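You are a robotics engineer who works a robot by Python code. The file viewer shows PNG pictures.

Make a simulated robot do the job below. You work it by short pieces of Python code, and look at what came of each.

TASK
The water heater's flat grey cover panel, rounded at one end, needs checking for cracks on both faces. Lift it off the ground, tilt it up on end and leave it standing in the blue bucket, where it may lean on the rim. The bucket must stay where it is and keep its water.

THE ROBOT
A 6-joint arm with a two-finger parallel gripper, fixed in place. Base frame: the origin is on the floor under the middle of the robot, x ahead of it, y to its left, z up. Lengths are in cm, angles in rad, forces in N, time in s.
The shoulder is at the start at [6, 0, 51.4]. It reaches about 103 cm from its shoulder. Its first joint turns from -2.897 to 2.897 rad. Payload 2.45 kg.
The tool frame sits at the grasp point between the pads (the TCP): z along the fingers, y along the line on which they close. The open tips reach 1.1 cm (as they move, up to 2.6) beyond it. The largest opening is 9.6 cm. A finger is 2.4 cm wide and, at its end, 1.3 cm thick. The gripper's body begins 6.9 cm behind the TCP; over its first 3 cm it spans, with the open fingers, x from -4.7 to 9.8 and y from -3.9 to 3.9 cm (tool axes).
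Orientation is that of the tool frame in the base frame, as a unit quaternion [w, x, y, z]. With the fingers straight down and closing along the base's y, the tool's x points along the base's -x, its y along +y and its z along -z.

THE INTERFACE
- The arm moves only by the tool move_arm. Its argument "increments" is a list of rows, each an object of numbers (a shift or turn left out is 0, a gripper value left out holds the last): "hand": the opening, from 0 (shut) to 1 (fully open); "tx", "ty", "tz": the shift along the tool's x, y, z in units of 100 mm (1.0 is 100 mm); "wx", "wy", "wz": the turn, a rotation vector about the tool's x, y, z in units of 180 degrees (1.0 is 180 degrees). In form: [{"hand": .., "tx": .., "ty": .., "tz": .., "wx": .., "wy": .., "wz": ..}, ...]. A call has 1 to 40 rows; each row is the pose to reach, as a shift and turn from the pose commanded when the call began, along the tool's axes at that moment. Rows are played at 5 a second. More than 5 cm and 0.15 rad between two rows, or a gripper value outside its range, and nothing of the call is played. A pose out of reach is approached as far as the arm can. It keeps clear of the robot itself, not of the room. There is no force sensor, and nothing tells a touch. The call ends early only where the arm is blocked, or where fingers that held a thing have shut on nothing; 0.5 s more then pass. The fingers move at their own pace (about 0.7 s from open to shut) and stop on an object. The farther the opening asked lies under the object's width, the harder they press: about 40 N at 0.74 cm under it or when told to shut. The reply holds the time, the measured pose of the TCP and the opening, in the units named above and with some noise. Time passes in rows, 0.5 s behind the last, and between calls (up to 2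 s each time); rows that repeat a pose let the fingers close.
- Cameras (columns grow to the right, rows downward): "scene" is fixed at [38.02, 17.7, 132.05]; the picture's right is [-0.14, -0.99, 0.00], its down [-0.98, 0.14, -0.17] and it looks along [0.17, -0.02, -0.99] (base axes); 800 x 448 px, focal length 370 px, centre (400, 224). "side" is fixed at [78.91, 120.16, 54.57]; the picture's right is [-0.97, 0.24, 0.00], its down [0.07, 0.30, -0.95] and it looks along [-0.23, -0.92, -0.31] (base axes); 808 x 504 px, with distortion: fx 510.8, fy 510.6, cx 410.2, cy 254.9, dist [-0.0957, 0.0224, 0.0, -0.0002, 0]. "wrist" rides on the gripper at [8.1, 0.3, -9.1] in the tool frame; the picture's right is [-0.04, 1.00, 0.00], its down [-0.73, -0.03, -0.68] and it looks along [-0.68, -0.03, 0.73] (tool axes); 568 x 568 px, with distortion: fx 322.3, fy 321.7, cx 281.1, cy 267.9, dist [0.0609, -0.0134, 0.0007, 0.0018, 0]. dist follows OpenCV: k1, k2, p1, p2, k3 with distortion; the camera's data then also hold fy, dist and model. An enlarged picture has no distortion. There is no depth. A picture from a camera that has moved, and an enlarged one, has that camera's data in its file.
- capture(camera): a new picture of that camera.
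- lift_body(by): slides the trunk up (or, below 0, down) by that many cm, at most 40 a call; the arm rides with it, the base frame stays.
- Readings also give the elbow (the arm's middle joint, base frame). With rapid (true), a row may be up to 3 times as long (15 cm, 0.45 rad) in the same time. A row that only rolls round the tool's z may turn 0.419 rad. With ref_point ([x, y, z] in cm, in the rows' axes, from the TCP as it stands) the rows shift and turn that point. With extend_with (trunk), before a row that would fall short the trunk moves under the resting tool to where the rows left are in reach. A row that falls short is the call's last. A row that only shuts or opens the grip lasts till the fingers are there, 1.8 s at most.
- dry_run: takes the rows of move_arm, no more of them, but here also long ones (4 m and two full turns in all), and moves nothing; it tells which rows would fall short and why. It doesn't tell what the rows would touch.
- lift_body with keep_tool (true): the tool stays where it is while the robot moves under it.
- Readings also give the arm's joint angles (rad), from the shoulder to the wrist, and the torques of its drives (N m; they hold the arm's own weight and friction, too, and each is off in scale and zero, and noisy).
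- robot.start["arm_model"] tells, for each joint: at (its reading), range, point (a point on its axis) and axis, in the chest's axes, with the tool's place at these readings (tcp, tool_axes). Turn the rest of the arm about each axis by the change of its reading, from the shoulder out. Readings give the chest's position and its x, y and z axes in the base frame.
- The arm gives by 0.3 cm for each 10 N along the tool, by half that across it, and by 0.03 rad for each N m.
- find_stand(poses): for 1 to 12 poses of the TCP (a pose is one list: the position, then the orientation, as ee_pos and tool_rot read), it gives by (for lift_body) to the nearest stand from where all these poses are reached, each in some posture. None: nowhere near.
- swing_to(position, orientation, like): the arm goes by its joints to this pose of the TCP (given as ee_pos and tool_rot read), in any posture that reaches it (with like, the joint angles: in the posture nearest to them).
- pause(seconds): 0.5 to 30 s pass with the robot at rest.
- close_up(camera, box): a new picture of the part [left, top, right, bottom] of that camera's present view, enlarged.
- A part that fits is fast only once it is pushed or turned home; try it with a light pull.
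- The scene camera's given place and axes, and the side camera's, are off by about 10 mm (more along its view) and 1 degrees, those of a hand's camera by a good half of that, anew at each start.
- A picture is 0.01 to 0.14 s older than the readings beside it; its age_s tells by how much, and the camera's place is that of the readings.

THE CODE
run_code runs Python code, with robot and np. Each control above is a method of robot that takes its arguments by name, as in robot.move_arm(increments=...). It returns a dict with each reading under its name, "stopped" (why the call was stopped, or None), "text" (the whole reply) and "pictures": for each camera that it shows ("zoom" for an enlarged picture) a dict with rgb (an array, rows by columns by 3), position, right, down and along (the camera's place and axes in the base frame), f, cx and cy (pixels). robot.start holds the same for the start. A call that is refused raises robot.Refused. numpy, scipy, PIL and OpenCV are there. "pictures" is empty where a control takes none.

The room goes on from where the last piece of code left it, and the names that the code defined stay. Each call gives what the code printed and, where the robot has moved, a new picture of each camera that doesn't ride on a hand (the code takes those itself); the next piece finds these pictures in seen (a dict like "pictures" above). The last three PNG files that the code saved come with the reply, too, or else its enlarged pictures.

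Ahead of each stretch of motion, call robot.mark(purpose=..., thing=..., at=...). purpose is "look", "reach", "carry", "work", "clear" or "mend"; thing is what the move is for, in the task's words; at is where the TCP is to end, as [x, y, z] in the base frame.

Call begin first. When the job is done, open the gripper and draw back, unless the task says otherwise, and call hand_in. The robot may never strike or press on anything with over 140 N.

Request:
begin()

```text
The code runs in /workdir/runs/start0.
time_s: 0.0
ee_pos: [47.32, 28.62, 53.8]
tool_rot: [-0.001, 0.0, 1.0, 0.001]
finger_gap: 9.63
joint angles: [-0.606, 0.26, 0.0, 1.803, 0.0, 1.079, 0.606]
joint torques: [0.23, -21.02, 0.14, -8.53, 0.04, 0.09, 0.05]
elbow: [17.94, 8.55, 90.58]
trunk travel left (down, up): [-4.9, 10.1]
chest position: [-0.03, -0.02, 51.46]
chest axes: [[1.0, 0.0004, -0.0001], [-0.0004, 1.0, -0.0002], [0.0001, 0.0002, 1.0]]
at 0 s; pictures: scene, side
```

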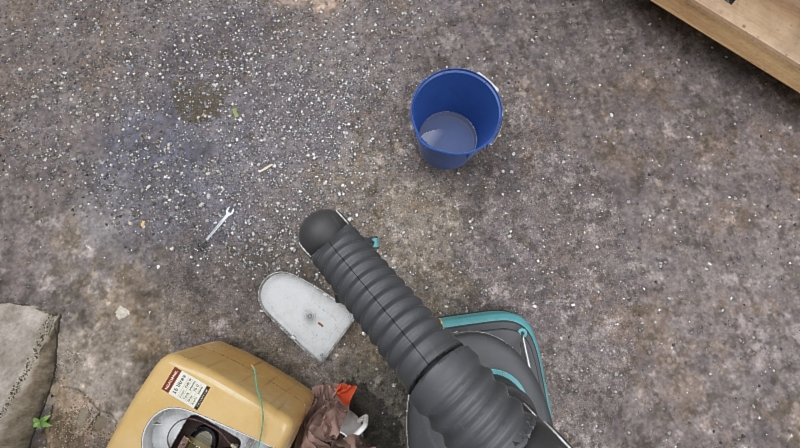

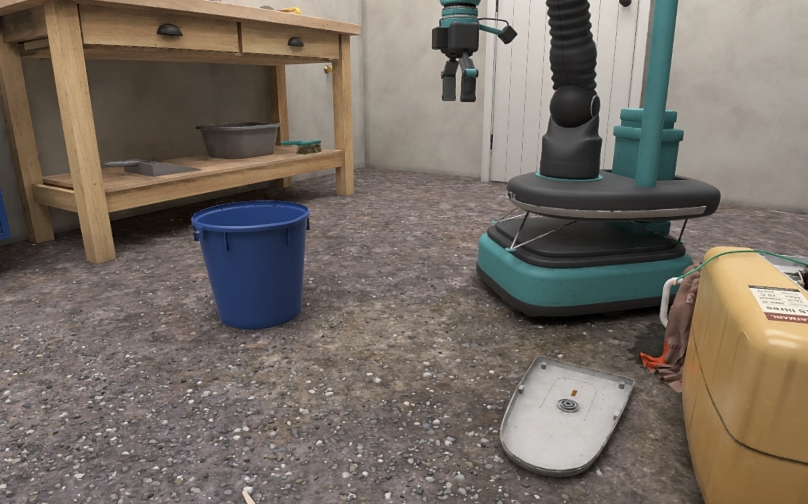

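```python
import json
print({k:v for k,v in robot.start.items() if k not in('pictures',)})
from PIL import Image
def save(p,name):
    Image.fromarray(np.asarray(p['rgb']).astype(np.uint8)).save(name)
def cam(p): return {k:v for k,v in p.items() if k!='rgb'}
r=robot.close_up(camera='side',box=[480,340,660,490]); zs1=r['pictures']['zoom']; save(zs1,'zs1.png'); print(cam(zs1), zs1['rgb'].shape)
r=robot.close_up(camera='scene',box=[245,255,375,375]); zc1=r['pictures']['zoom']; save(zc1,'zc1.png'); print(cam(zc1), zc1['rgb'].shape)
r=robot.capture(camera='wrist'); w0=r['pictures']['wrist']; save(w0,'w0.png'); print(cam(w0))
```

```text
{'stopped': None, 'text': 'time_s: 0.0\nee_pos: [47.32, 28.62, 53.8]\ntool_rot: [-0.001, 0.0, 1.0, 0.001]\nfinger_gap: 9.63\njoint angles: [-0.606, 0.26, 0.0, 1.803, 0.0, 1.079, 0.606]\njoint torques: [0.23, -21.02, 0.14, -8.53, 0.04, 0.09, 0.05]\nelbow: [17.94, 8.55, 90.58]\ntrunk travel left (down, up): [-4.9, 10.1]\nchest position: [-0.03, -0.02, 51.46]\nchest axes: [[1.0, 0.0004, -0.0001], [-0.0004, 1.0, -0.0002], [0.0001, 0.0002, 1.0]]', 'time_s': 0.0, 'ee_pos': [47.32, 28.62, 53.8], 'tool_rot': [-0.001, 0.0, 1.0, 0.001], 'finger_gap': 9.63, 'joint angles': [-0.606, 0.26, 0.0, 1.803, 0.0, 1.079, 0.606], 'joint torques': [0.23, -21.02, 0.14, -8.53, 0.04, 0.09, 0.05], 'elbow': [17.94, 8.55, 90.58], 'trunk travel left (down, up)': [-4.9, 10.1], 'chest position': [-0.03, -0.02, 51.46], 'chest axes': [[1.0, 0.0004, -0.0001], [-0.0004, 1.0, -0.0002], [0.0001, 0.0002, 1.0]], 'arm_model': {'at': [-0.60633, 0.2604, 0.0, 1.80223, 0.0, 1.07914, 0.60598], 'range': [[-2.86234, 2.86234], [-1.46608, 2.05949], [0.0, 0.0], [0.03491, 2.56563], [-2.86234, 2.86234], [-2.00713, 2.00713], [-3.00197, 3.00197]], 'point': [[6.0, -0.01, -17.49], [6.0, -0.01, 0.01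], [8.64, 1.82, 12.07], [17.98, 8.29, 39.18], [28.43, 15.54, 36.91], [47.35, 28.66, 24.58], [47.35, 28.66, 17.58]], 'axis': [[0.0001, 0.0002, -1.0], [-0.5698, 0.8218, 0.0001], [0.0, 0.0, 0.0], [-0.5698, 0.8218, 0.0001], [0.7244, 0.5024, -0.472], [-0.5699, 0.8217, 0.0001], [0.0001, 0.0002, -1.0]], 'slides': [False, False, False, False, False, False, False], 'tcp': [47.35, 28.66, 2.42], 'tool_axes': [[-1.0, -0.0004, -0.0001], [-0.0004, 1.0, 0.0002], [0.0001, 0.0002, -1.0]]}}
{'position': array([ 78.91, 120.16,  54.57]), 'right': array([-0.9713,  0.2378,  0.    ]), 'down': array([ 0.0738,  0.3016, -0.9506]), 'along': array([-0.2261, -0.9233, -0.3105]), 'f': 1617.4, 'cx': -119.9, 'cy': -270.8, 'age_s': 0.072} (507, 808, 3)
{'position': array([ 38.02,  17.7 , 132.05]), 'right': array([-0.1446, -0.9895,  0.    ]), 'down': array([-0.9755,  0.1425, -0.1678]), 'along': array([ 0.166 , -0.0243, -0.9858]), 'f': 1382.3, 'cx': 736.0, 'cy': -115.7, 'age_s': 0.08} (448, 800, 3)
{'position': array([39.27, 29.07, 62.77]), 'right': array([4.030e-02, 9.992e-01, 3.000e-04]), 'down': array([ 0.7327, -0.0298,  0.6798]), 'along': array([ 0.6793, -0.0271, -0.7334]), 'f': 322.3, 'cx': 281.1, 'cy': 267.9, 'fy': 321.7, 'dist': array([ 0.0609, -0.0134,  0.0007,  0.0018,  0.    ]), 'model': 'radial', 'age_s': 0.03}
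at 0 s; pictures: zs1.png, zc1.png, w0.png
```

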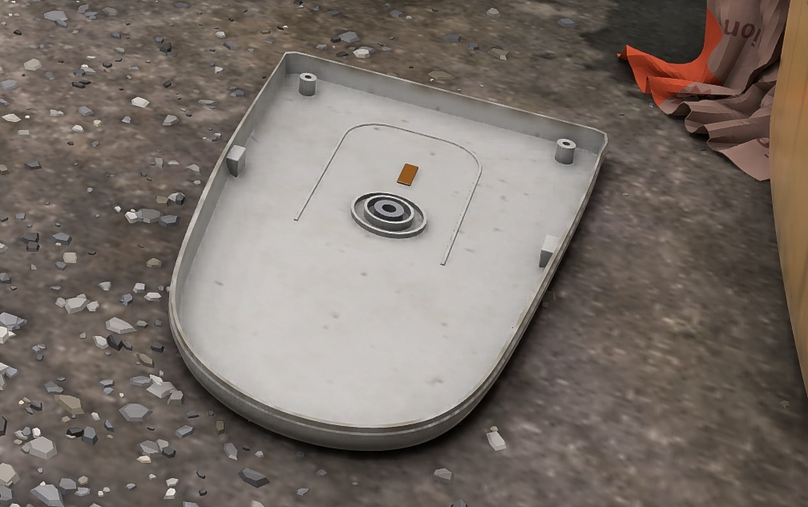

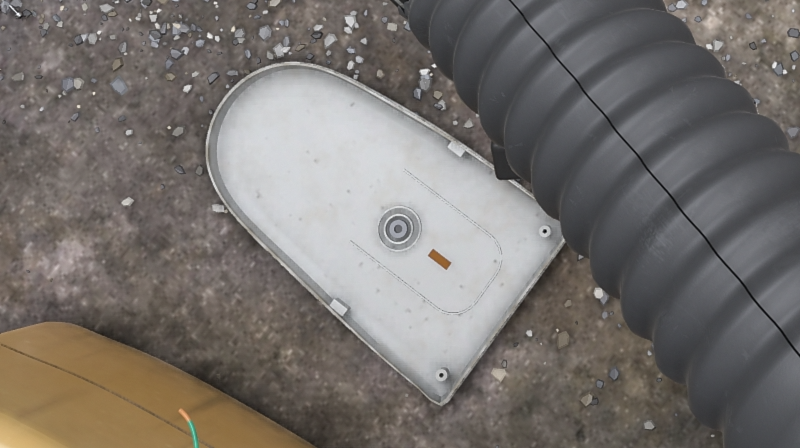

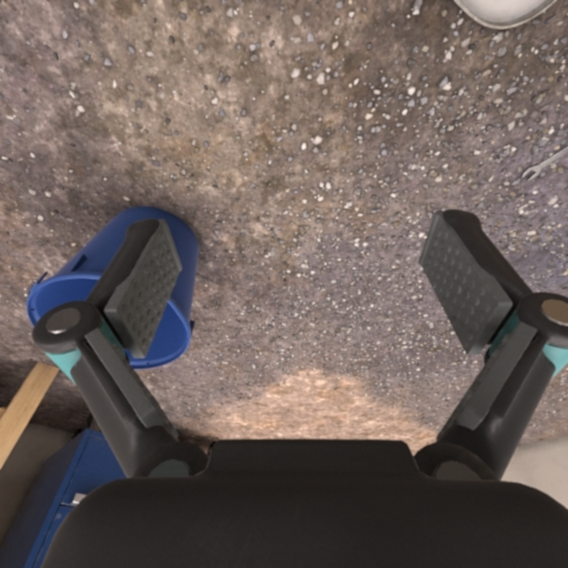

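```python
r=robot.close_up(camera='side',box=[160,190,340,340]); zs2=r['pictures']['zoom']; save(zs2,'zs2.png'); print(cam(zs2), zs2['rgb'].shape)
r=robot.close_up(camera='scene',box=[395,60,525,180]); zc2=r['pictures']['zoom']; save(zc2,'zc2.png'); print(cam(zc2), zc2['rgb'].shape)
```

```text
{'position': array([ 78.91, 120.16,  54.57]), 'right': array([-0.9713,  0.2378,  0.    ]), 'down': array([ 0.0738,  0.3016, -0.9506]), 'along': array([-0.2261, -0.9233, -0.3105]), 'f': 1681.8, 'cx': 942.0, 'cy': 218.9, 'age_s': 0.072} (507, 808, 3)
{'position': array([ 38.02,  17.7 , 132.05]), 'right': array([-0.1446, -0.9895,  0.    ]), 'down': array([-0.9755,  0.1425, -0.1678]), 'along': array([ 0.166 , -0.0243, -0.9858]), 'f': 1382.3, 'cx': 176.0, 'cy': 612.3, 'age_s': 0.08} (448, 800, 3)
at 0 s; pictures: zs2.png, zc2.png
```

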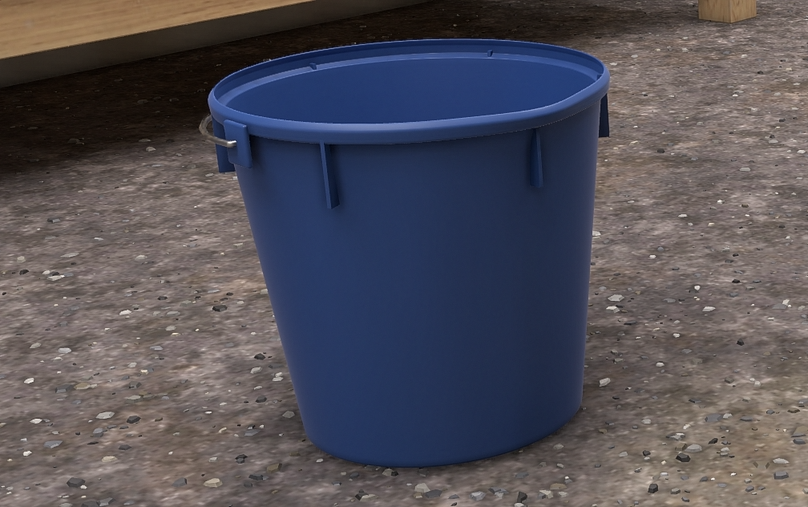

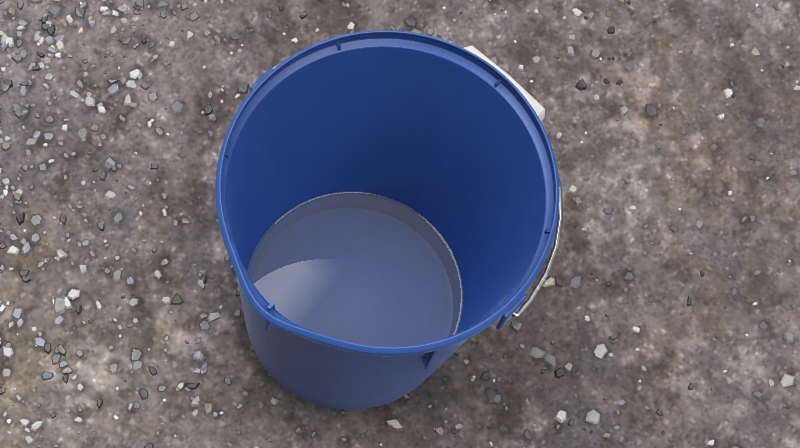

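```python
import cv2
from scipy.spatial.transform import Rotation as Rot
from scipy.optimize import least_squares
def ray(p,u,v):
    if 'dist' in p and p.get('dist') is not None:
        K=np.array([[p['f'],0,p['cx']],[0,p.get('fy',p['f']),p['cy']],[0,0,1]])
        x,y=cv2.undistortPoints(np.array([[[u,v]]],float),K,np.array(p['dist'],float))[0,0]
    else:
        x=(u-p['cx'])/p['f'];y=(v-p['cy'])/p['f']
    d=np.array(p['along'])+x*np.array(p['right'])+y*np.array(p['down'])
    return np.array(p['position'],float),d/np.linalg.norm(d)
def onz(p,u,v,z):
    o,d=ray(p,u,v);return o+d*(z-o[2])/d[2]
def tri(*obs):
    A=np.zeros((3,3));b=np.zeros(3);rs=[ray(*o) for o in obs]
    for o,d in rs:
        M=np.eye(3)-np.outer(d,d);A+=M;b+=M@o
    x=np.linalg.solve(A,b)
    return x,[np.linalg.norm(np.cross(x-o,d)) for o,d in rs]
def proj(p,X):
    X=np.atleast_2d(X)-np.array(p['position'])
    c=np.stack([X@p['right'],X@p['down'],X@p['along']],1)
    if 'dist' in p and p.get('dist') is not None:
        K=np.array([[p['f'],0,p['cx']],[0,p.get('fy',p['f']),p['cy']],[0,0,1]])
        return cv2.projectPoints(c,np.zeros(3),np.zeros(3),K,np.array(p['dist'],float))[0][:,0]
    return np.stack([p['cx']+p['f']*c[:,0]/c[:,2],p['cy']+p['f']*c[:,1]/c[:,2]],1)
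np.set_printoptions(precision=2,suppress=True)
pairs={'boss':((389,208),(398,228)),'postL':((308,76),(545,231)),'postR':((566,144),(441,375)),'cornerR':((606,133),(441,405)),'orange':((408,174),(439,259)),'clipL':((236,150),(456,148)),'clipR':((550,243),(339,307)),'stone':((496,438),(219,208))}
for k,(a,b) in pairs.items():
    print(k,tri((zs1,*a),(zc1,*b)),onz(zs1,*a,1),onz(zc1,*b,1))
```

```text
boss (array([32.43, 50.35,  0.21]), [np.float64(0.34456057274397106), np.float64(0.3445605727439677)]) [32.77 51.45  1.  ] [32.77 49.98  1.  ]
postL (array([30.27, 36.76,  0.71]), [np.float64(0.284560643619144), np.float64(0.28456064361915195)]) [30.24 37.28  1.  ] [30.54 36.59  1.  ]
postR (array([19.02, 47.69,  0.69]), [np.float64(0.2602076349210761), np.float64(0.26020763492107585)]) [19.08 48.15  1.  ] [19.29 47.47  1.  ]
cornerR (array([16.5 , 47.87,  1.18]), [np.float64(0.27820271908409583), np.float64(0.278202719084092)]) [15.97 47.67  1.  ] [16.71 47.75  1.  ]
orange (array([29.11, 46.97, -0.25]), [np.float64(0.30843124477175776), np.float64(0.3084312447717535)]) [29.94 48.72  1.  ] [29.46 46.54  1.  ]
clipL (array([38.89, 44.02,  1.06]), [np.float64(0.3475090785352064), np.float64(0.34750907853520135)]) [38.51 44.05  1.  ] [39.2  43.88  1.  ]
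clipR (array([26.27, 56.25,  0.94]), [np.float64(0.3192566899748786), np.float64(0.319256689974888)]) [26.  56.4  1. ] [26.55 56.05  1.  ]
stone (array([36.6 , 66.96, -0.52]), [np.float64(0.3969227911806656), np.float64(0.39692279118065693)]) [37.38 68.54  1.  ] [36.95 66.17  1.  ]
at 0 s; pictures: none, as the robot has not moved
```

```python
r=robot.close_up(camera='side',box=[520,345,650,425]); zs3=r['pictures']['zoom']; save(zs3,'zs3.png'); print(cam(zs3), zs3['rgb'].shape)
r=robot.close_up(camera='side',box=[490,405,620,485]); zs4=r['pictures']['zoom']; save(zs4,'zs4.png'); print(cam(zs4))
r=robot.close_up(camera='scene',box=[290,290,370,370]); zc3=r['pictures']['zoom']; save(zc3,'zc3.png'); print(cam(zc3), zc3['rgb'].shape)
```

```text
{'position': array([ 78.91, 120.16,  54.57]), 'right': array([-0.97,  0.24,  0.  ]), 'down': array([ 0.07,  0.3 , -0.95]), 'along': array([-0.23, -0.92, -0.31]), 'f': 3014.1, 'cx': -653.2, 'cy': -533.1, 'age_s': 0.072} (507, 808, 3)
{'position': array([ 78.91, 120.16,  54.57]), 'right': array([-0.97,  0.24,  0.  ]), 'down': array([ 0.07,  0.3 , -0.95]), 'along': array([-0.23, -0.92, -0.31]), 'f': 2983.5, 'cx': -466.9, 'cy': -886.4, 'age_s': 0.072}
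{'position': array([ 38.02,  17.7 , 132.05]), 'right': array([-0.14, -0.99,  0.  ]), 'down': array([-0.98,  0.14, -0.17]), 'along': array([ 0.17, -0.02, -0.99]), 'f': 2073.4, 'cx': 792.0, 'cy': -369.6, 'age_s': 0.08} (448, 800, 3)
at 0 s; pictures: zs3.png, zs4.png, zc3.png
```

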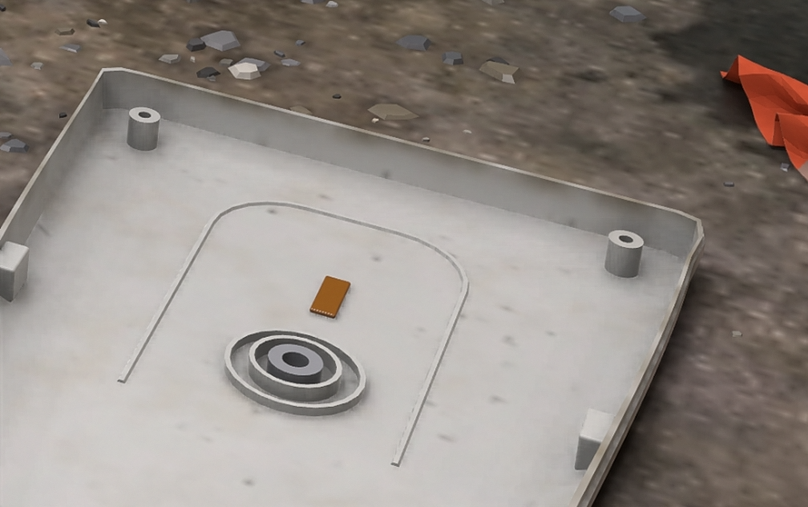

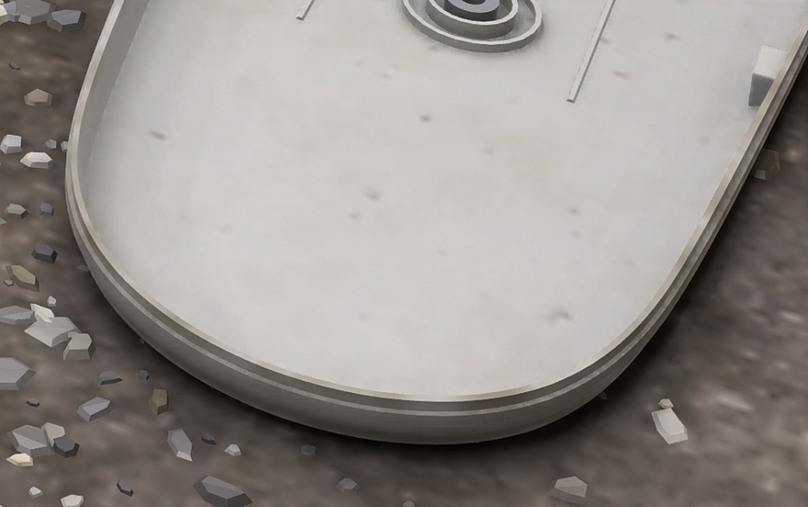

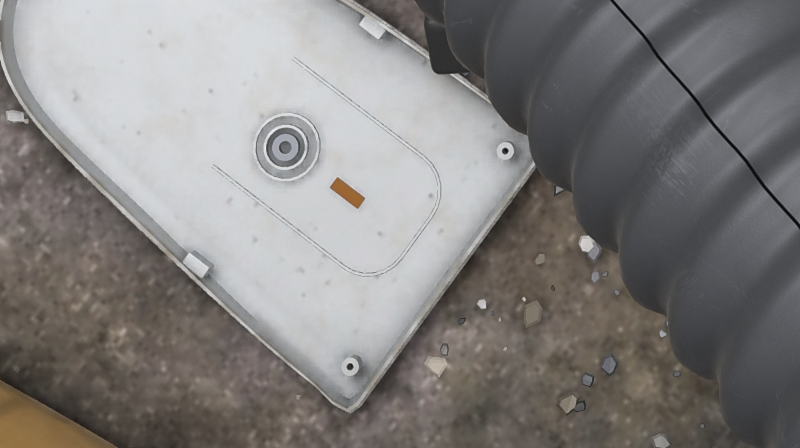

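```python
S0=robot.capture(camera='scene')['pictures']['scene']; D0=robot.capture(camera='side')['pictures']['side']
def rect(p,x0,x1,y0,y1,res,z=0):
    xs=np.arange(x1,x0,-res);ys=np.arange(y1,y0,-res)
    X,Y=np.meshgrid(xs,ys,indexing='ij')
    P=np.stack([X.ravel(),Y.ravel(),np.full(X.size,z)],1)
    uv=proj(p,P).reshape(*X.shape,2).astype(np.float32)
    return cv2.remap(np.asarray(p['rgb']).astype(np.uint8),uv[...,0],uv[...,1],cv2.INTER_CUBIC)
ims=[rect(p,10,110,-20,80,0.2) for p in (S0,D0,w0)]
Image.fromarray(np.hstack(ims)).save('rect.png')
r=robot.close_up(camera='side',box=[400,10,540,110]); zs5=r['pictures']['zoom']; save(zs5,'zs5.png'); print(cam(zs5)); print(r['text'])
print(proj(zs5,np.array([[47.32,28.62,53.8],[47.32,28.62+4.8,52.7],[47.32,28.62-4.8,52.7]])))
```

```text
{'position': array([ 78.91, 120.16,  54.57]), 'right': array([-0.97,  0.24,  0.  ]), 'down': array([ 0.07,  0.3 , -0.95]), 'along': array([-0.23, -0.92, -0.31]), 'f': 2441.7, 'cx': 109.5, 'cy': 1204.7, 'age_s': 0.072}
4.78 times; it has an f, cx and cy of its own
[[346.37 428.68]
 [389.14 461.86]
 [305.84 456.84]]
at 0 s; pictures: rect.png, zs5.png
```

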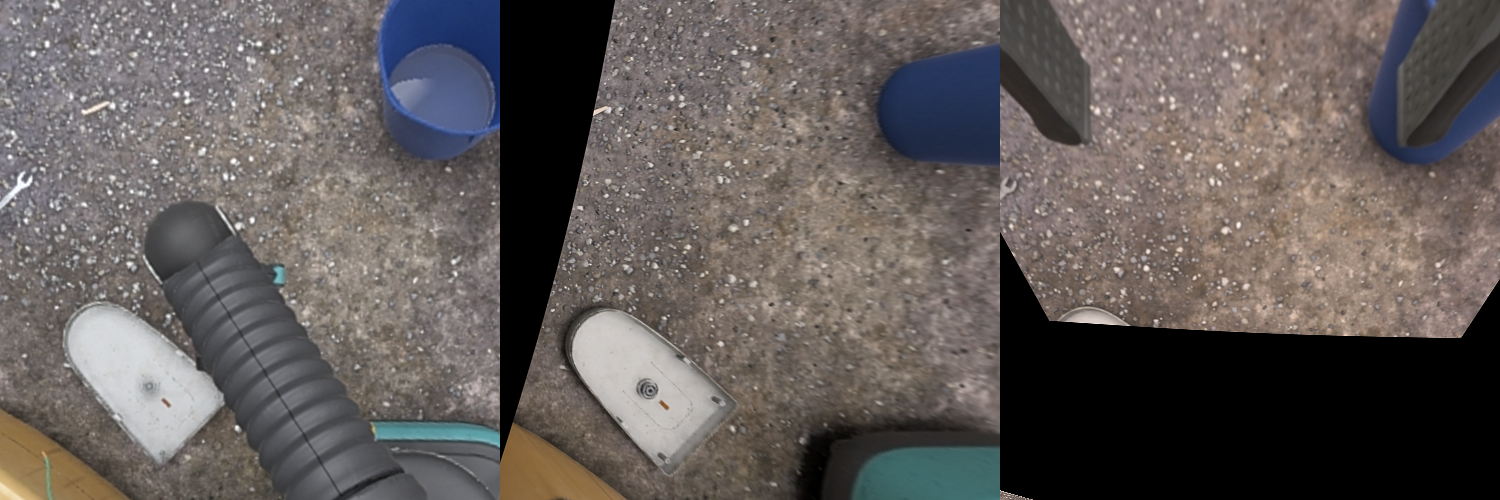

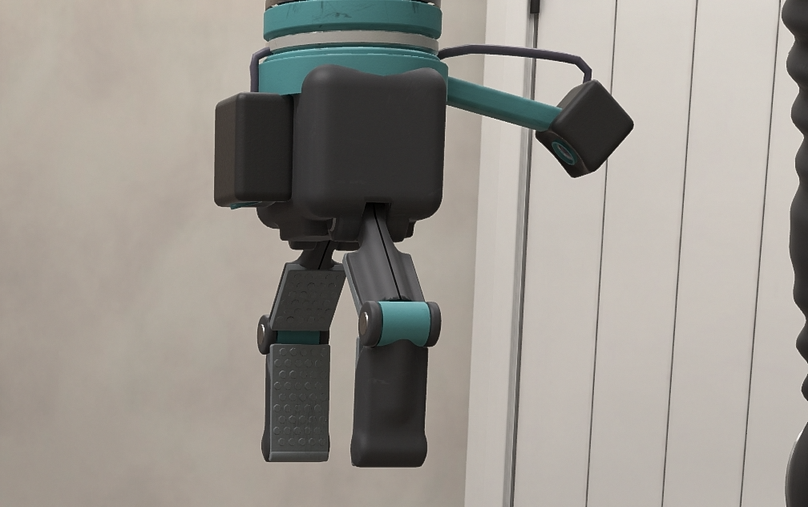

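```python
def gray(im):
    g=cv2.cvtColor(im,cv2.COLOR_RGB2GRAY).astype(np.float32)
    return cv2.GaussianBlur(g,(0,0),1.0)-cv2.GaussianBlur(g,(0,0),8)
def match(pa,pb,x0,x1,y0,y1,res=0.2,hw=20,sr=16,step=25,thr=0.6):
    ra,rb=rect(pa,x0,x1,y0,y1,res),rect(pb,x0,x1,y0,y1,res)
    A,B=gray(ra),gray(rb);out=[]
    for i in range(hw+sr,A.shape[0]-hw-sr,step):
        for j in range(hw+sr,A.shape[1]-hw-sr,step):
            ca=ra[i-hw:i+hw+1,j-hw:j+hw+1].astype(int);cb=rb[i-hw-sr:i+hw+sr+1,j-hw-sr:j+hw+sr+1].astype(int)
            if (ca.sum(2)==0).any() or (cb.sum(2)==0).any(): continue
            if ((ca[...,2]-ca[...,0])>35).mean()>0.01: continue
            m=cv2.matchTemplate(B[i-hw-sr:i+hw+sr+1,j-hw-sr:j+hw+sr+1],A[i-hw:i+hw+1,j-hw:j+hw+1],cv2.TM_CCOEFF_NORMED)
            _,v,_,(bx,by)=cv2.minMaxLoc(m)
            if v<thr or not(0<bx<2*sr and 0<by<2*sr): continue
            dx=0.5*(m[by,bx-1]-m[by,bx+1])/(m[by,bx-1]-2*v+m[by,bx+1]);dy=0.5*(m[by-1,bx]-m[by+1,bx])/(m[by-1,bx]-2*v+m[by+1,bx])
            Pa=np.array([x1-i*res,y1-j*res,0]);Pb=np.array([x1-(i+by+dy-sr)*res,y1-(j+bx+dx-sr)*res,0])
            out.append((Pa,Pb,proj(pa,Pa)[0],proj(pb,Pb)[0],v))
    return out
def nearpanel(P,m=6):
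    d=P[:2]-np.array([23.5,41.1]);u=np.array([.69,.72]);a=d@u;b=d@np.array([-u[1],u[0]])
    return -m<a<34+m and abs(b)<10+m
M={}
for k,(a,b) in {'SD':(S0,D0),'SW':(S0,w0),'DW':(D0,w0)}.items():
    m=[x for x in match(a,b,25,130,-60,90,thr=0.55) if not nearpanel(x[0])]
    M[k]=m;d=np.array([x[1]-x[0] for x in m]);print(k,len(m),np.median(d,0),d.std(0))
def adj(p,v):
    q=dict(p);R=Rot.from_rotvec(v[3:]).as_matrix()
    q['position']=np.array(p['position'])+v[:3]
    for k in('right','down','along'):q[k]=R@np.array(p[k])
    return q
def onz_many(p,uv,z=0): return np.array([onz(p,u,v,z) for u,v in uv])
def resid(x):
    c={'S':adj(S0,x[:6]),'D':adj(D0,x[6:12]),'W':adj(w0,x[12:18])};r=[]
    for k,m in M.items():
        a=onz_many(c[k[0]],[t[2] for t in m],0.05);b=onz_many(c[k[1]],[t[3] for t in m],0.05)
        r.append(((a-b)[:,:2]/0.2).ravel())
    z=adj(zs5,x[6:12])
    r.append(((proj(z,np.array([[47.32,28.62+5.4,52.7],[47.32,28.62-5.4,52.7]]))-np.array([[390,467],[296,462]]))/3).ravel())
    r.append(x/np.array([.7,.7,1.2,.012,.012,.012, .7,1.2,.7,.012,.012,.012, .4,.4,.4,.007,.007,.007]))
    return np.concatenate(r)
sol=least_squares(resid,np.zeros(18),loss='soft_l1',x_scale=np.tile([1,1,1,.01,.01,.01],3));X=sol.x
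print(X.reshape(3,6)[:,:3],np.degrees(X.reshape(3,6)[:,3:]),np.median(abs(sol.fun)),sol.fun[-22:-18])
for k,(a,b) in pairs.items():
    print(k,tri((adj(zs1,X[6:12]),*a),(adj(zc1,X[:6]),*b)))
```

```text
SD 254 [-0.38  1.56  0.  ] [0.46 0.58 0.  ]
SW 115 [-1.04  2.9   0.  ] [0.14 0.12 0.  ]
DW 173 [-0.49  1.78  0.  ] [0.11 0.26 0.  ]
[[ 0.42  0.65 -0.81]
 [-0.05  0.34 -0.21]
 [ 0.38 -0.58  0.02]] [[ 0.2   0.38  0.33]
 [-0.18  0.21 -0.02]
 [-0.73  0.12 -0.27]] 0.10309993170331211 [-0.32  0.08  0.04 -0.01]
boss (array([32.11, 51.  ,  0.69]), [np.float64(0.04213513798741187), np.float64(0.042135137987407735)])
postL (array([30.03, 37.53,  1.27]), [np.float64(0.020280367642175768), np.float64(0.02028036764218269)])
postR (array([18.78, 48.3 ,  1.2 ]), [np.float64(0.007972143125792032), np.float64(0.007972143125811907)])
cornerR (array([16.27, 48.47,  1.69]), [np.float64(0.03522626757740079), np.float64(0.03522626757739754)])
orange (array([28.82, 47.64,  0.25]), [np.float64(0.02241920899330484), np.float64(0.022419208993302034)])
clipL (array([38.57, 44.76,  1.55]), [np.float64(0.041835212122660975), np.float64(0.04183521212266374)])
clipR (array([25.95, 56.82,  1.38]), [np.float64(0.026245579709382388), np.float64(0.026245579709380972)])
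stone (array([36.18, 67.5 , -0.15]), [np.float64(0.04285917275228497), np.float64(0.042859172752285464)])
at 0 s; pictures: none, as the robot has not moved
```

```python
aS=lambda p:adj(p,X[:6]); aD=lambda p:adj(p,X[6:12])
pairs3={'stone1':((392,111),(532,314)),'stone2':((499,70),(436,365)),'stone3':((246,69),(586,243)),'stone4':((627,14),(0,0)),'stone5':((414,42),(609,364)),'orange':((330,297),(347,193)),'ribL':((122,380),(294,59)),'ribR':((395,463),(214,166)),'postL':((144,114),(505,151)),'postR':((626,239),(350,366)),'cornerR':((701,222),(350,412))}
for k,(a,b) in pairs3.items():
    if b[0]: print(k,tri((aD(zs3),*a),(aS(zc3),*b)))
# square-end wall: top edge in the side picture against top edge in the scene picture
for z in (1.6,1.8,2.0,2.2):
    a=onz_many(aD(zs3),[(130,70),(400,140),(670,209)],z); b=onz_many(aS(zc3),[(362,399),(450,281),(528,176)],z)
    t=b[2]-b[0];t/=np.linalg.norm(t);n=np.array([-t[1],t[0],0])
    print(z,(a-b[0])@n,(b-b[0])@n,np.degrees(np.arctan2(n[1],n[0])))
print('wall foot',onz_many(aD(zs3),[(200,130),(400,184),(580,231)],0.25)@n-b[0]@n)
out=onz_many(aD(zs1),[(286,53),(606,133),(227,150),(185,245),(169,305),(180,348),(220,388),(280,417),(340,428),(400,425),(450,408),(490,375),(540,290),(580,205)],1.9)
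c0=(out[0]+out[1])/2;print(c0);print(np.stack([(out-c0)@n,(out-c0)@t],1))
# bucket
rimS=[(217,190),(228,125),(270,68),(330,38),(385,30),(450,43),(510,80),(548,135),(560,195),(548,255),(510,308),(450,342),(385,353),(320,342)]
rimD=[(208,98),(230,74),(300,52),(380,41),(450,39),(530,42),(590,56),(609,72),(440,123),(360,126),(290,122),(235,111)]
def circ_res(p,pts,c,r):
    th=np.linspace(0,2*np.pi,1440);uv=proj(p,np.stack([c[0]+r*np.cos(th),c[1]+r*np.sin(th),np.full_like(th,c[2])],1))
    return np.array([np.min(np.linalg.norm(uv-q,axis=1)) for q in pts])
def f(x):
    a=np.linalg.norm(onz_many(aS(zc2),rimS,x[2])[:,:2]-x[:2],axis=1)-x[3]
    b=np.linalg.norm(onz_many(aD(zs2),rimD,x[2])[:,:2]-x[:2],axis=1)-x[3]
    return np.r_[a,b*0.4]
s=least_squares(f,[88,-6,26,13]);print('rim',s.x,s.fun);rim=s.x
baseD=[(306,435),(330,456),(370,465),(420,467),(480,461),(540,442),(575,418),(583,402)]
baseS=[(262,362),(290,392),(340,409),(385,404),(420,385)]
pb=np.vstack([onz_many(aD(zs2),baseD,0.3),onz_many(aS(zc2),baseS,0.3)])
s=least_squares(lambda x:np.linalg.norm(pb[:,:2]-x[:2],axis=1)-x[2],[88,-6,10]);print('base',s.x,s.fun)
for z in (2,3,4,5,6):
    pw=onz_many(aS(zc2),[(250,262),(275,222),(320,196),(360,192),(410,207),(450,250),(463,295),(456,332)],z)
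    s=least_squares(lambda x:np.linalg.norm(pw[:,:2]-x[:2],axis=1)-x[2],[88,-6,10]);print('water',z,s.x)
pi_=onz_many(aS(zc2),[(226,190),(240,130),(285,75),(340,51),(390,47),(450,62),(500,95),(535,150),(545,205),(532,265)],rim[2]-1.3)
s=least_squares(lambda x:np.linalg.norm(pi_[:,:2]-x[:2],axis=1)-x[2],[88,-6,10]);print('inner',s.x)
# obstacles
print('pipe',tri((aD(D0),670,283),(aS(S0),366,418)),'rag',tri((aD(D0),641,353),(aS(S0),356,387)))
```

```text
stone1 (array([20.09, 37.27, -0.13]), [np.float64(0.007021847457560483), np.float64(0.0070218474575545285)])
stone2 (array([19.08, 42.29,  4.14]), [np.float64(0.5362630680914826), np.float64(0.5362630680914882)])
stone3 (array([23.75, 33.5 , -0.02]), [np.float64(0.055580702846576), np.float64(0.05558070284657014)])
stone5 (array([16.52, 32.99, -0.12]), [np.float64(0.02886323777724407), np.float64(0.028863237777237424)])
orange (array([28.8 , 47.61,  0.19]), [np.float64(0.0022427046497623614), np.float64(0.0022427046497738826)])
ribL (array([37.27, 50.04,  0.14]), [np.float64(0.004659189558678459), np.float64(0.004659189558684795)])
ribR (array([31.51, 55.58,  0.14]), [np.float64(0.026950861861446518), np.float64(0.026950861861446088)])
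postL (array([30.02, 37.56,  1.25]), [np.float64(0.004425068378975072), np.float64(0.0044250683789651465)])
postR (array([18.78, 48.28,  1.22]), [np.float64(0.0412949285047952), np.float64(0.041294928504808585)])
cornerR (array([16.21, 48.48,  1.59]), [np.float64(0.042176838507269936), np.float64(0.04217683850728265)])
1.6 [-0.07 -0.12 -0.22] [ 0.   -0.01 -0.  ] 45.302536486678825
1.8 [0.3  0.26 0.15] [ 0.   -0.01  0.  ] 45.30253648667884
2.0 [0.67 0.63 0.52] [ 0.   -0.01 -0.  ] 45.30253648667882
2.2 [1.04 1.   0.9 ] [ 0.   -0.01  0.  ] 45.30253648667883
wall foot [0.39 0.41 0.33]
[23.52 42.13  1.9 ]
[[ 0.24  9.67]
 [-0.24 -9.67]
 [13.25  9.1 ]
 [23.19  7.92]
 [28.31  6.83]
 [31.08  5.19]
 [32.76  2.58]
 [33.18 -0.42]
 [32.46 -2.97]
 [30.86 -5.25]
 [28.56 -6.94]
 [25.3  -8.06]
 [17.39 -8.95]
 [ 8.42 -9.51]]
rim [87.46 -5.49 26.37 13.96] [-0.19  0.01  0.13 -0.05 -0.05 -0.09  0.01  0.02  0.01  0.03  0.01 -0.11
 -0.    0.24  0.08  0.04  0.2   0.2  -0.1  -0.12 -0.21 -0.05  0.13  0.03
 -0.07 -0.09]
base [87.62 -5.21 10.58] [-0.18  0.08  0.05  0.1   0.36  0.33  0.16 -0.03 -0.56 -0.27 -0.16 -0.02
  0.15]
water 2 [88.38 -5.97 10.7 ]
water 3 [87.99 -5.78 10.62]
water 4 [87.6  -5.6  10.54]
water 5 [87.22 -5.41 10.45]
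water 6 [86.83 -5.22 10.37]
inner [87.54 -5.51 13.13]
pipe (array([ 0.46, 34.66, 14.93]), [np.float64(1.2702329392515685), np.float64(1.2702329392515779)]) rag (array([ 6.83, 38.06,  0.61]), [np.float64(0.2548114537851014), np.float64(0.2548114537850975)])
at 0 s; pictures: none, as the robot has not moved
```

```python
AM=robot.start['arm_model'];q0=np.array(AM['at']);RNG=np.array(AM['range']);CH=np.array(robot.start['chest position'])
def fk(q,dz=0,pts=False):
    R=np.eye(3);t=np.zeros(3);P=[]
    for i in range(7):
        a=np.array(AM['axis'][i]);p=np.array(AM['point'][i]);P.append(R@p+t+CH+[0,0,dz])
        Ri=Rot.from_rotvec(a*(q[i]-q0[i])).as_matrix()
        t=t+R@(p-Ri@p);R=R@Ri
    o=(R@np.array(AM['tcp'])+t+CH+[0,0,dz],R@np.array(AM['tool_axes']).T)
    return o+(np.array(P),) if pts else o
IDX=[0,1,3,4,5,6]
def ik(p,R,qs,dz=0):
    def f(x):
        q=np.zeros(7);q[IDX]=x;a,b=fk(q,dz);return np.r_[(a-p)/30,Rot.from_matrix(b@R.T).as_rotvec()]
    s=least_squares(f,np.array(qs)[IDX]);q=np.zeros(7);q[IDX]=s.x;return q,np.linalg.norm(s.fun)
def Rtool(head,theta,sgn=1):
    # head: heading (deg) of the panel's long axis when flat; theta: its dip (deg)
    a,t=np.radians(head),np.radians(theta);u=np.array([np.cos(a),np.sin(a),0]);Z=np.array([0,0,1.])
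    y=sgn*(u*np.cos(t)-Z*np.sin(t));z=-Z*np.cos(t)-u*np.sin(t);return np.stack([np.cross(y,z),y,z],1)
def quat(R):
    x=Rot.from_matrix(R).as_quat();return [x[3],x[0],x[1],x[2]]
def mat(q): return Rot.from_quat([q[1],q[2],q[3],q[0]]).as_matrix()
G=np.array([23.3,41.8,3.1]);B=np.array([87.5,-5.5,0])
def ss(x): x=np.clip(x,0,1);return x*x*(3-2*x)
for sgn,hf in [(1,90),(1,110),(1,130),(1,150),(-1,-90),(-1,-130)]:
    qs=q0.copy();qs[6]=1.9 if sgn>0 else -1.2
    q,e=ik(G,Rtool(46,0,sgn),qs);print('---',sgn,hf,q,round(e,4))
    u=np.array([np.cos(np.radians(hf)),np.sin(np.radians(hf)),0])
    top=B-u*7+[0,0,63]
    for s in np.linspace(0,1,21):
        p=G+[0,0,8]+(top-G-[0,0,8])*np.array([s,s,ss(s*1.2)])
        q,e=ik(p,Rtool(46+(hf-46)*s,76*ss(s*1.4),sgn),q)
        if round(s*20)%4==0: print(round(s,2),q,round(e,4))
    q,e=ik(top-[0,0,30],Rtool(hf,76,sgn),q);print('in',q,round(e,4))
```

```text
--- 1 90 [-1.18  1.18  0.    1.93 -0.    0.03  1.95] 0.0
0.0 [-1.18  0.99  0.    2.04 -0.    0.11  1.95] 0.0
0.2 [-0.82  0.85  0.    2.   -0.07  0.54  1.49] 0.0
0.4 [-0.6   0.79  0.    1.64 -0.36  1.43  1.24] 0.0
0.6 [-0.44  0.84  0.    1.27 -0.85  1.97  0.81] 0.0
0.8 [-0.27  0.95  0.    0.83 -1.22  1.91  0.33] 0.0
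1.0 [-0.11  1.27  0.    0.2  -1.34  1.65 -0.07] 0.09
in [-0.11  1.63  0.    0.2  -1.31  1.57  0.28] 0.0716
--- 1 110 [-1.18  1.18  0.    1.93 -0.    0.03  1.95] 0.0
0.0 [-1.18  0.99  0.    2.04 -0.    0.11  1.95] 0.0
0.2 [-0.82  0.86  0.    1.99 -0.1   0.55  1.46] 0.0
0.4 [-0.62  0.79  0.    1.65 -0.43  1.4   1.18] 0.0
0.6 [-0.47  0.79  0.    1.36 -0.96  1.82  0.76] 0.0
0.8 [-0.29  0.82  0.    1.08 -1.29  1.64  0.36] 0.0
1.0 [-0.11  1.07  0.    0.6  -1.34  1.31  0.03] 0.0
in [-0.11  1.41  0.    0.68 -1.47  1.24  0.48] 0.0
--- 1 130 [-1.18  1.18  0.    1.93 -0.    0.03  1.95] 0.0
0.0 [-1.18  0.99  0.    2.04 -0.    0.11  1.95] 0.0
0.2 [-0.82  0.86  0.    1.98 -0.13  0.55  1.42] 0.0
0.4 [-0.65  0.78  0.    1.67 -0.51  1.36  1.11] 0.0
0.6 [-0.5   0.73  0.    1.47 -1.07  1.67  0.72] 0.0
0.8 [-0.3   0.71  0.    1.29 -1.39  1.37  0.4 ] 0.0
1.0 [-0.08  0.87  0.    0.98 -1.48  0.92  0.17] 0.0
in [-0.08  1.26  0.    1.03 -1.8   0.95  0.71] 0.0
--- 1 150 [-1.18  1.18  0.    1.93 -0.    0.03  1.95] 0.0
0.0 [-1.18  0.99  0.    2.04 -0.    0.11  1.95] 0.0
0.2 [-0.83  0.86  0.    1.97 -0.16  0.56  1.38] 0.0
0.4 [-0.68  0.77  0.    1.69 -0.58  1.31  1.06] 0.0
0.6 [-0.53  0.67  0.    1.58 -1.18  1.52  0.71] 0.0
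0.8 [-0.29  0.61  0.    1.47 -1.54  1.11  0.45] 0.0
1.0 [-0.03  0.77  0.    1.18 -1.72  0.54  0.32] 0.0
in [-0.03  1.18  0.    1.22 -2.29  0.74  1.01] 0.0
--- -1 -90 [-1.18  1.18  0.    1.93 -0.    0.03 -1.19] 0.0
0.0 [-1.18  0.99  0.    2.04 -0.    0.11 -1.19] 0.0
0.2 [-0.79  0.87  0.    1.95  0.21  0.56 -1.3 ] 0.0
0.4 [-0.38  0.84  0.    1.54  0.36  1.48 -1.21] 0.0
0.6 [-0.08  0.96  0.    1.03  0.8   2.13 -0.81] 0.0
0.8 [ 0.12  1.27  0.    0.2   1.35  2.17 -0.04] 0.0122
1.0 [0.25 1.28 0.   0.2  1.35 1.75 0.04] 0.1414
in [ 0.24  1.63  0.    0.2   1.28  1.66 -0.31] 0.1227
--- -1 -130 [-1.18  1.18  0.    1.93 -0.    0.03 -1.19] 0.0
0.0 [-1.18  0.99  0.    2.04 -0.    0.11 -1.19] 0.0
0.2 [-0.76  0.87  0.    1.95  0.26  0.55 -1.24] 0.0
0.4 [-0.31  0.82  0.    1.59  0.5   1.4  -1.1 ] 0.0
0.6 [ 0.02  0.85  0.    1.24  0.99  1.84 -0.7 ] 0.0
0.8 [ 0.18  0.85  0.    1.03  1.31  1.59 -0.32] 0.0
1.0 [ 0.23  0.93  0.    0.87  1.41  1.06 -0.13] 0.0
in [ 0.23  1.3   0.    0.92  1.66  1.05 -0.62] 0.0
at 0 s; pictures: none, as the robot has not moved
```

```python
from PIL import ImageDraw
zc4=robot.close_up(camera='scene',box=[200,310,400,448])['pictures']['zoom']
zs6=robot.close_up(camera='side',box=[500,230,808,504])['pictures']['zoom']
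Rg=Rtool(46,0,1)
def box(x0,x1,y0,y1,z0,z1): return np.array([[x,y,z] for x in(x0,x1) for y in(y0,y1) for z in(z0,z1)])
E=[(0,1),(0,2),(0,4),(1,3),(1,5),(2,3),(2,6),(3,7),(4,5),(4,6),(5,7),(6,7)]
def draw(p,boxes,name):
    im=Image.fromarray(np.asarray(p['rgb']).astype(np.uint8));d=ImageDraw.Draw(im)
    for b in boxes:
        uv=proj(p,b)
        for i,j in E:d.line([tuple(uv[i]),tuple(uv[j])],fill=(255,0,0))
    im.save(name)
bx=[box(7.5,11.4,-1.5,1.8,-13.5,-9)@Rg.T+G,box(-4.7,3,-3.9,3.9,-14,-6.9)@Rg.T+G,box(-1.2,1.2,-3,3,-6,2.6)@Rg.T+G]
draw(aS(zc4),bx,'a.png');draw(aD(zs6),bx,'b.png')
```

```text
at 0 s; pictures: a.png, b.png
```

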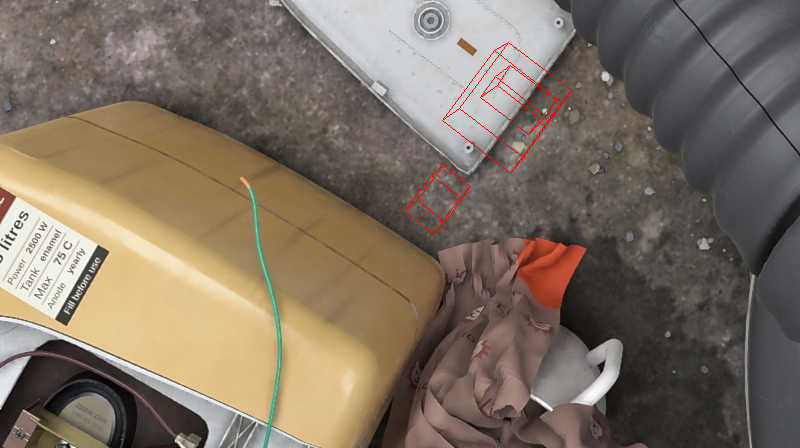

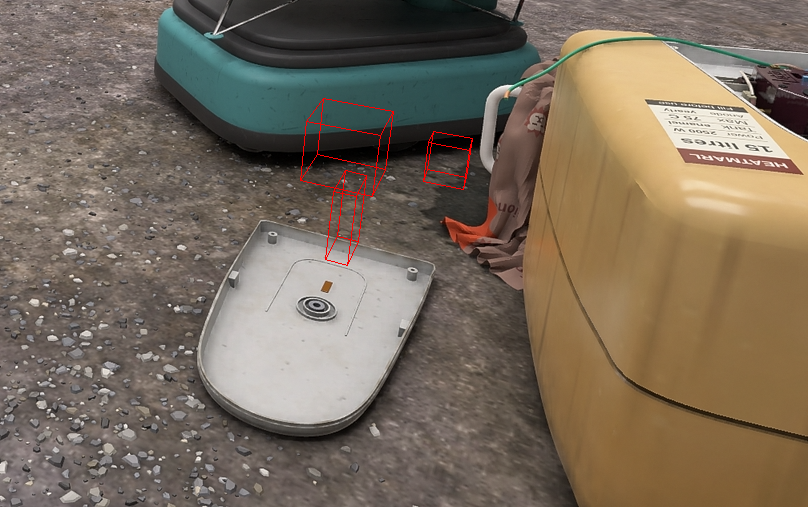

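```python
print('wire tip',tri((aS(zc4),243,180),(aD(zs6),506,95)))
wd=[(515,88),(550,68),(580,50),(620,40),(660,38),(700,46)]
ws=np.array([(250,192),(257,230),(267,275),(277,320),(280,360),(277,405),(269,445)],float)
wsf=np.vstack([np.linspace(ws[i],ws[i+1],20) for i in range(len(ws)-1)])
for q_ in wd:
    c=[tri((aS(zc4),*w),(aD(zs6),*q_)) for w in wsf];k=np.argmin([x[1][0] for x in c]);print(c[k])
print(bx[0][:,:2])
cmd_p=np.array(robot.start['ee_pos']);cmd_R=mat(robot.start['tool_rot'])
def rows_for(poses):
    rows=[]
    for p,R,h in poses:
        t=cmd_R.T@(np.array(p)-cmd_p)/10;w=Rot.from_matrix(cmd_R.T@R).as_rotvec()/np.pi
        r=dict(tx=t[0],ty=t[1],tz=t[2],wx=w[0],wy=w[1],wz=w[2])
        if h is not None:r['hand']=h
        rows.append({k:float(v) for k,v in r.items()})
    return rows
def steps(poses):
    P=[cmd_p]+[np.array(p[0]) for p in poses];R=[cmd_R]+[p[1] for p in poses]
    return max(np.linalg.norm(P[i+1]-P[i]) for i in range(len(poses))),max(Rot.from_matrix(R[i].T@R[i+1]).magnitude() for i in range(len(poses)))
def go(poses):
    global cmd_p,cmd_R,last
    last=robot.move_arm(increments=rows_for(poses))
    cmd_p=np.array(poses[-1][0],float);cmd_R=poses[-1][1]
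    print(last['text']);print('stopped',last['stopped'],'err',np.array(last['ee_pos'])-cmd_p,np.degrees(Rot.from_matrix(mat(last['tool_rot'])@cmd_R.T).as_rotvec()))
    return last
def slerp(Ra,Rb,s): return Ra@Rot.from_rotvec(s*Rot.from_matrix(Ra.T@Rb).as_rotvec()).as_matrix()
def bez(P,s):
    P=[np.array(p,float) for p in P]
    while len(P)>1:P=[(1-s)*a+s*b for a,b in zip(P[:-1],P[1:])]
    return P[0]
def ease(s): return 0.35*s+0.65*ss(s)
pre=np.array([23.3,41.8,9.0]);N=19
appr=[(bez([cmd_p,[27,39,34],pre],ease(i/N)),slerp(cmd_R,Rg,ss(i/N*1.15)),1-0.62*ss(i/N*1.2)) for i in range(1,N+1)]
print(steps(appr));print(robot.dry_run(increments=rows_for(appr+[(G,Rg,None)]))['text'])
```

```text
wire tip (array([22.68, 61.11, 27.01]), [np.float64(0.026971744006652067), np.float64(0.026971744006660026)])
(array([21.22, 60.43, 27.29]), [np.float64(0.020894530486081166), np.float64(0.020894530486099423)])
(array([16.82, 59.37, 28.43]), [np.float64(0.015639951549117112), np.float64(0.01563995154912069)])
(array([12.82, 58.32, 29.49]), [np.float64(0.02241194782325404), np.float64(0.022411947823263677)])
(array([ 8.26, 58.12, 30.06]), [np.float64(0.006703589242546528), np.float64(0.006703589242537607)])
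(array([ 4.6 , 58.87, 30.21]), [np.float64(0.024259312370034997), np.float64(0.0242593123700562)])
(array([ 2.41, 60.19, 29.44]), [np.float64(0.782069657400777), np.float64(0.7820696574007717)])
[[16.86 45.93]
 [16.86 45.93]
 [19.16 48.3 ]
 [19.16 48.3 ]
 [14.06 48.64]
 [14.06 48.64]
 [16.35 51.01]
 [16.35 51.01]]
(np.float64(3.682626933849851), 0.0695781963321236)
every row is in reach
at 0 s; pictures: scene, side
```

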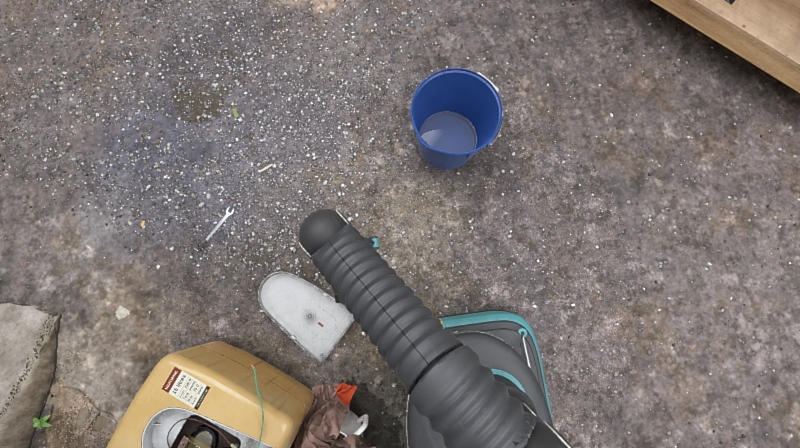

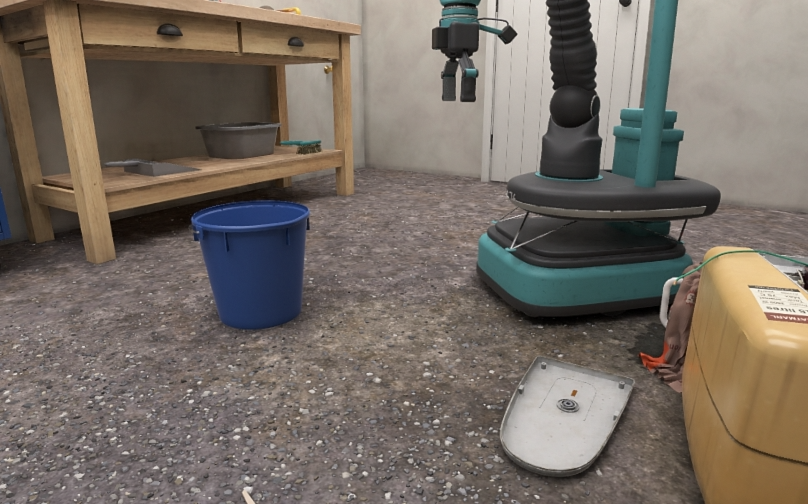

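```python
robot.mark(purpose='reach',thing='grey cover panel',at=G.tolist())
r1=go(appr)
w1=robot.capture(camera='wrist')['pictures']['wrist'];save(w1,'w1.png');print(cam(w1))
zs7=robot.close_up(camera='side',box=[510,280,680,400])['pictures']['zoom'];save(zs7,'zs7.png')
```

```text
time_s: 4.3
ee_pos: [23.36, 41.65, 8.8]
tool_rot: [0.002, 0.375, 0.927, 0.0]
finger_gap: 3.56
joint angles: [-1.178, 1.042, 0.0, 2.014, -0.042, 0.086, 1.986]
joint torques: [0.77, -29.62, 0.27, -2.64, 0.14, -0.13, 0.1]
elbow: [20.53, 34.75, 68.91]
joints allow a turn about the tool's z of: [1.047, -5.061]
trunk travel left (down, up): [-4.9, 10.1]
chest position: [-0.03, -0.01, 51.46]
chest axes: [[1.0, 0.0, -0.0001], [0.0, 1.0, -0.0004], [0.0001, 0.0004, 1.0]]
stopped None err [ 0.06 -0.15 -0.2 ] [-0.09 -0.21 -0.05]
{'position': array([17.61, 47.59, 17.81]), 'right': array([0.72, 0.69, 0.  ]), 'down': array([ 0.51, -0.53,  0.68]), 'along': array([ 0.47, -0.49, -0.73]), 'f': 322.3, 'cx': 281.1, 'cy': 267.9, 'fy': 321.7, 'dist': array([ 0.06, -0.01,  0.  ,  0.  ,  0.  ]), 'model': 'radial', 'age_s': 0.037}
at 4 s; pictures: scene, side, w1.png, zs7.png
```

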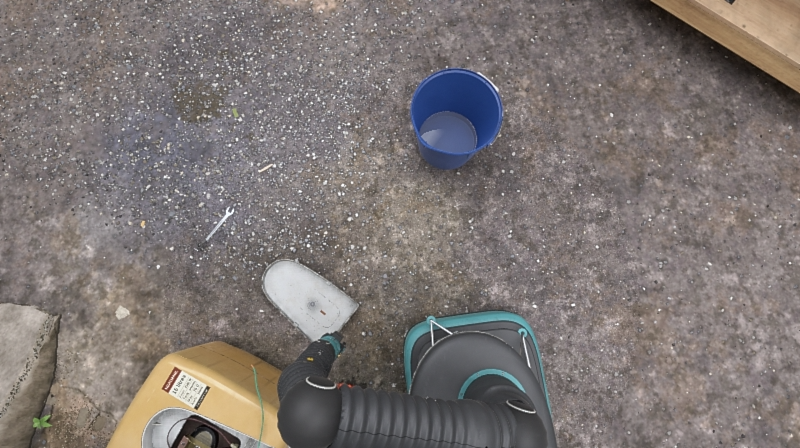

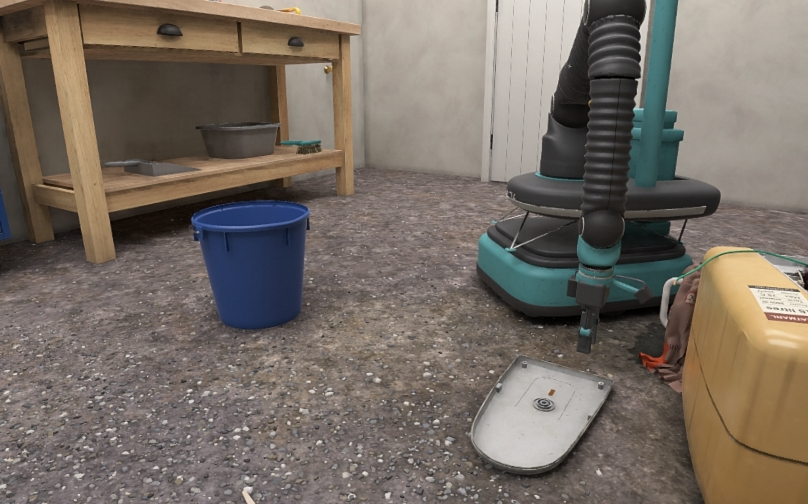

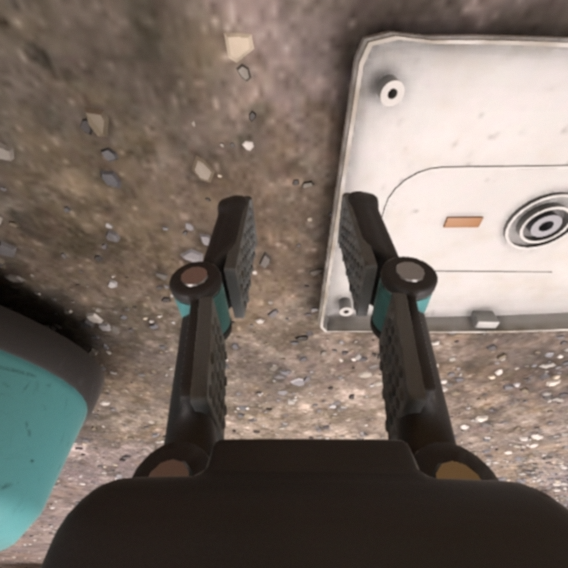

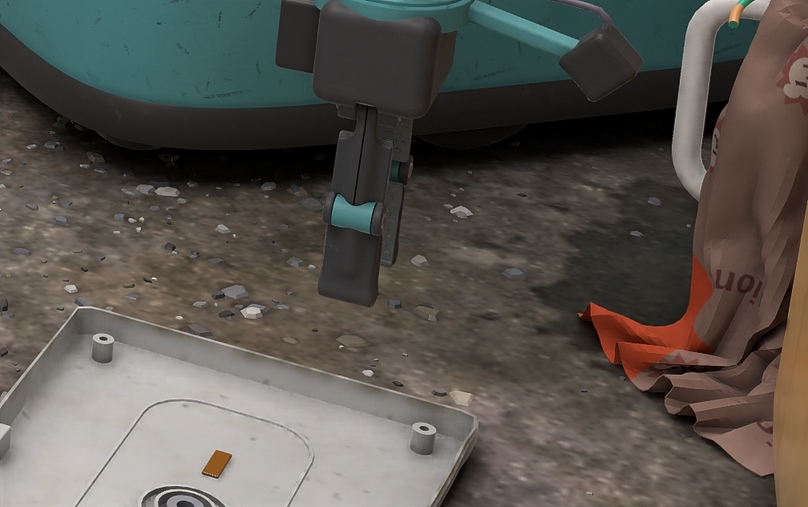

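```python
zs8=robot.close_up(camera='side',box=[455,340,635,490])['pictures']['zoom'];save(zs8,'zs8.png')
zc8=robot.close_up(camera='scene',box=[245,245,375,365])['pictures']['zoom'];save(zc8,'zc8.png')
zw1=robot.close_up(camera='wrist',box=[200,10,568,378])['pictures']['zoom'];save(zw1,'zw1.png');print(cam(zw1))
w1b=robot.capture(camera='wrist')['pictures']['wrist']
S1=robot.capture(camera='scene')['pictures']['scene']; D1=robot.capture(camera='side')['pictures']['side']
def shift(a,b,l,t,r,bt):
    g=lambda p:cv2.cvtColor(np.asarray(p['rgb']).astype(np.uint8),cv2.COLOR_RGB2GRAY)[t:bt,l:r].astype(np.float32)
    return cv2.phaseCorrelate(g(a),g(b))
print('panel in wrist',shift(w1,w1b,360,20,560,260),'bucket',shift(S0,S1,410,65,505,170),shift(D0,D1,190,200,310,330))
```

```text
{'position': array([17.61, 47.59, 17.81]), 'right': array([0.72, 0.69, 0.  ]), 'down': array([ 0.51, -0.53,  0.68]), 'along': array([ 0.47, -0.49, -0.73]), 'f': 509.2, 'cx': 130.5, 'cy': 395.5, 'age_s': 0.037}
panel in wrist ((0.014623800892820782, 0.005515607505756748), 0.9794810295899709) bucket ((-0.008065906121863975, -0.009807271199036904), 0.9962421754995981) ((0.019276073046547992, 0.4941151337910128), 0.9822712157096392)
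at 4 s; pictures: zs8.png, zc8.png, zw1.png
```

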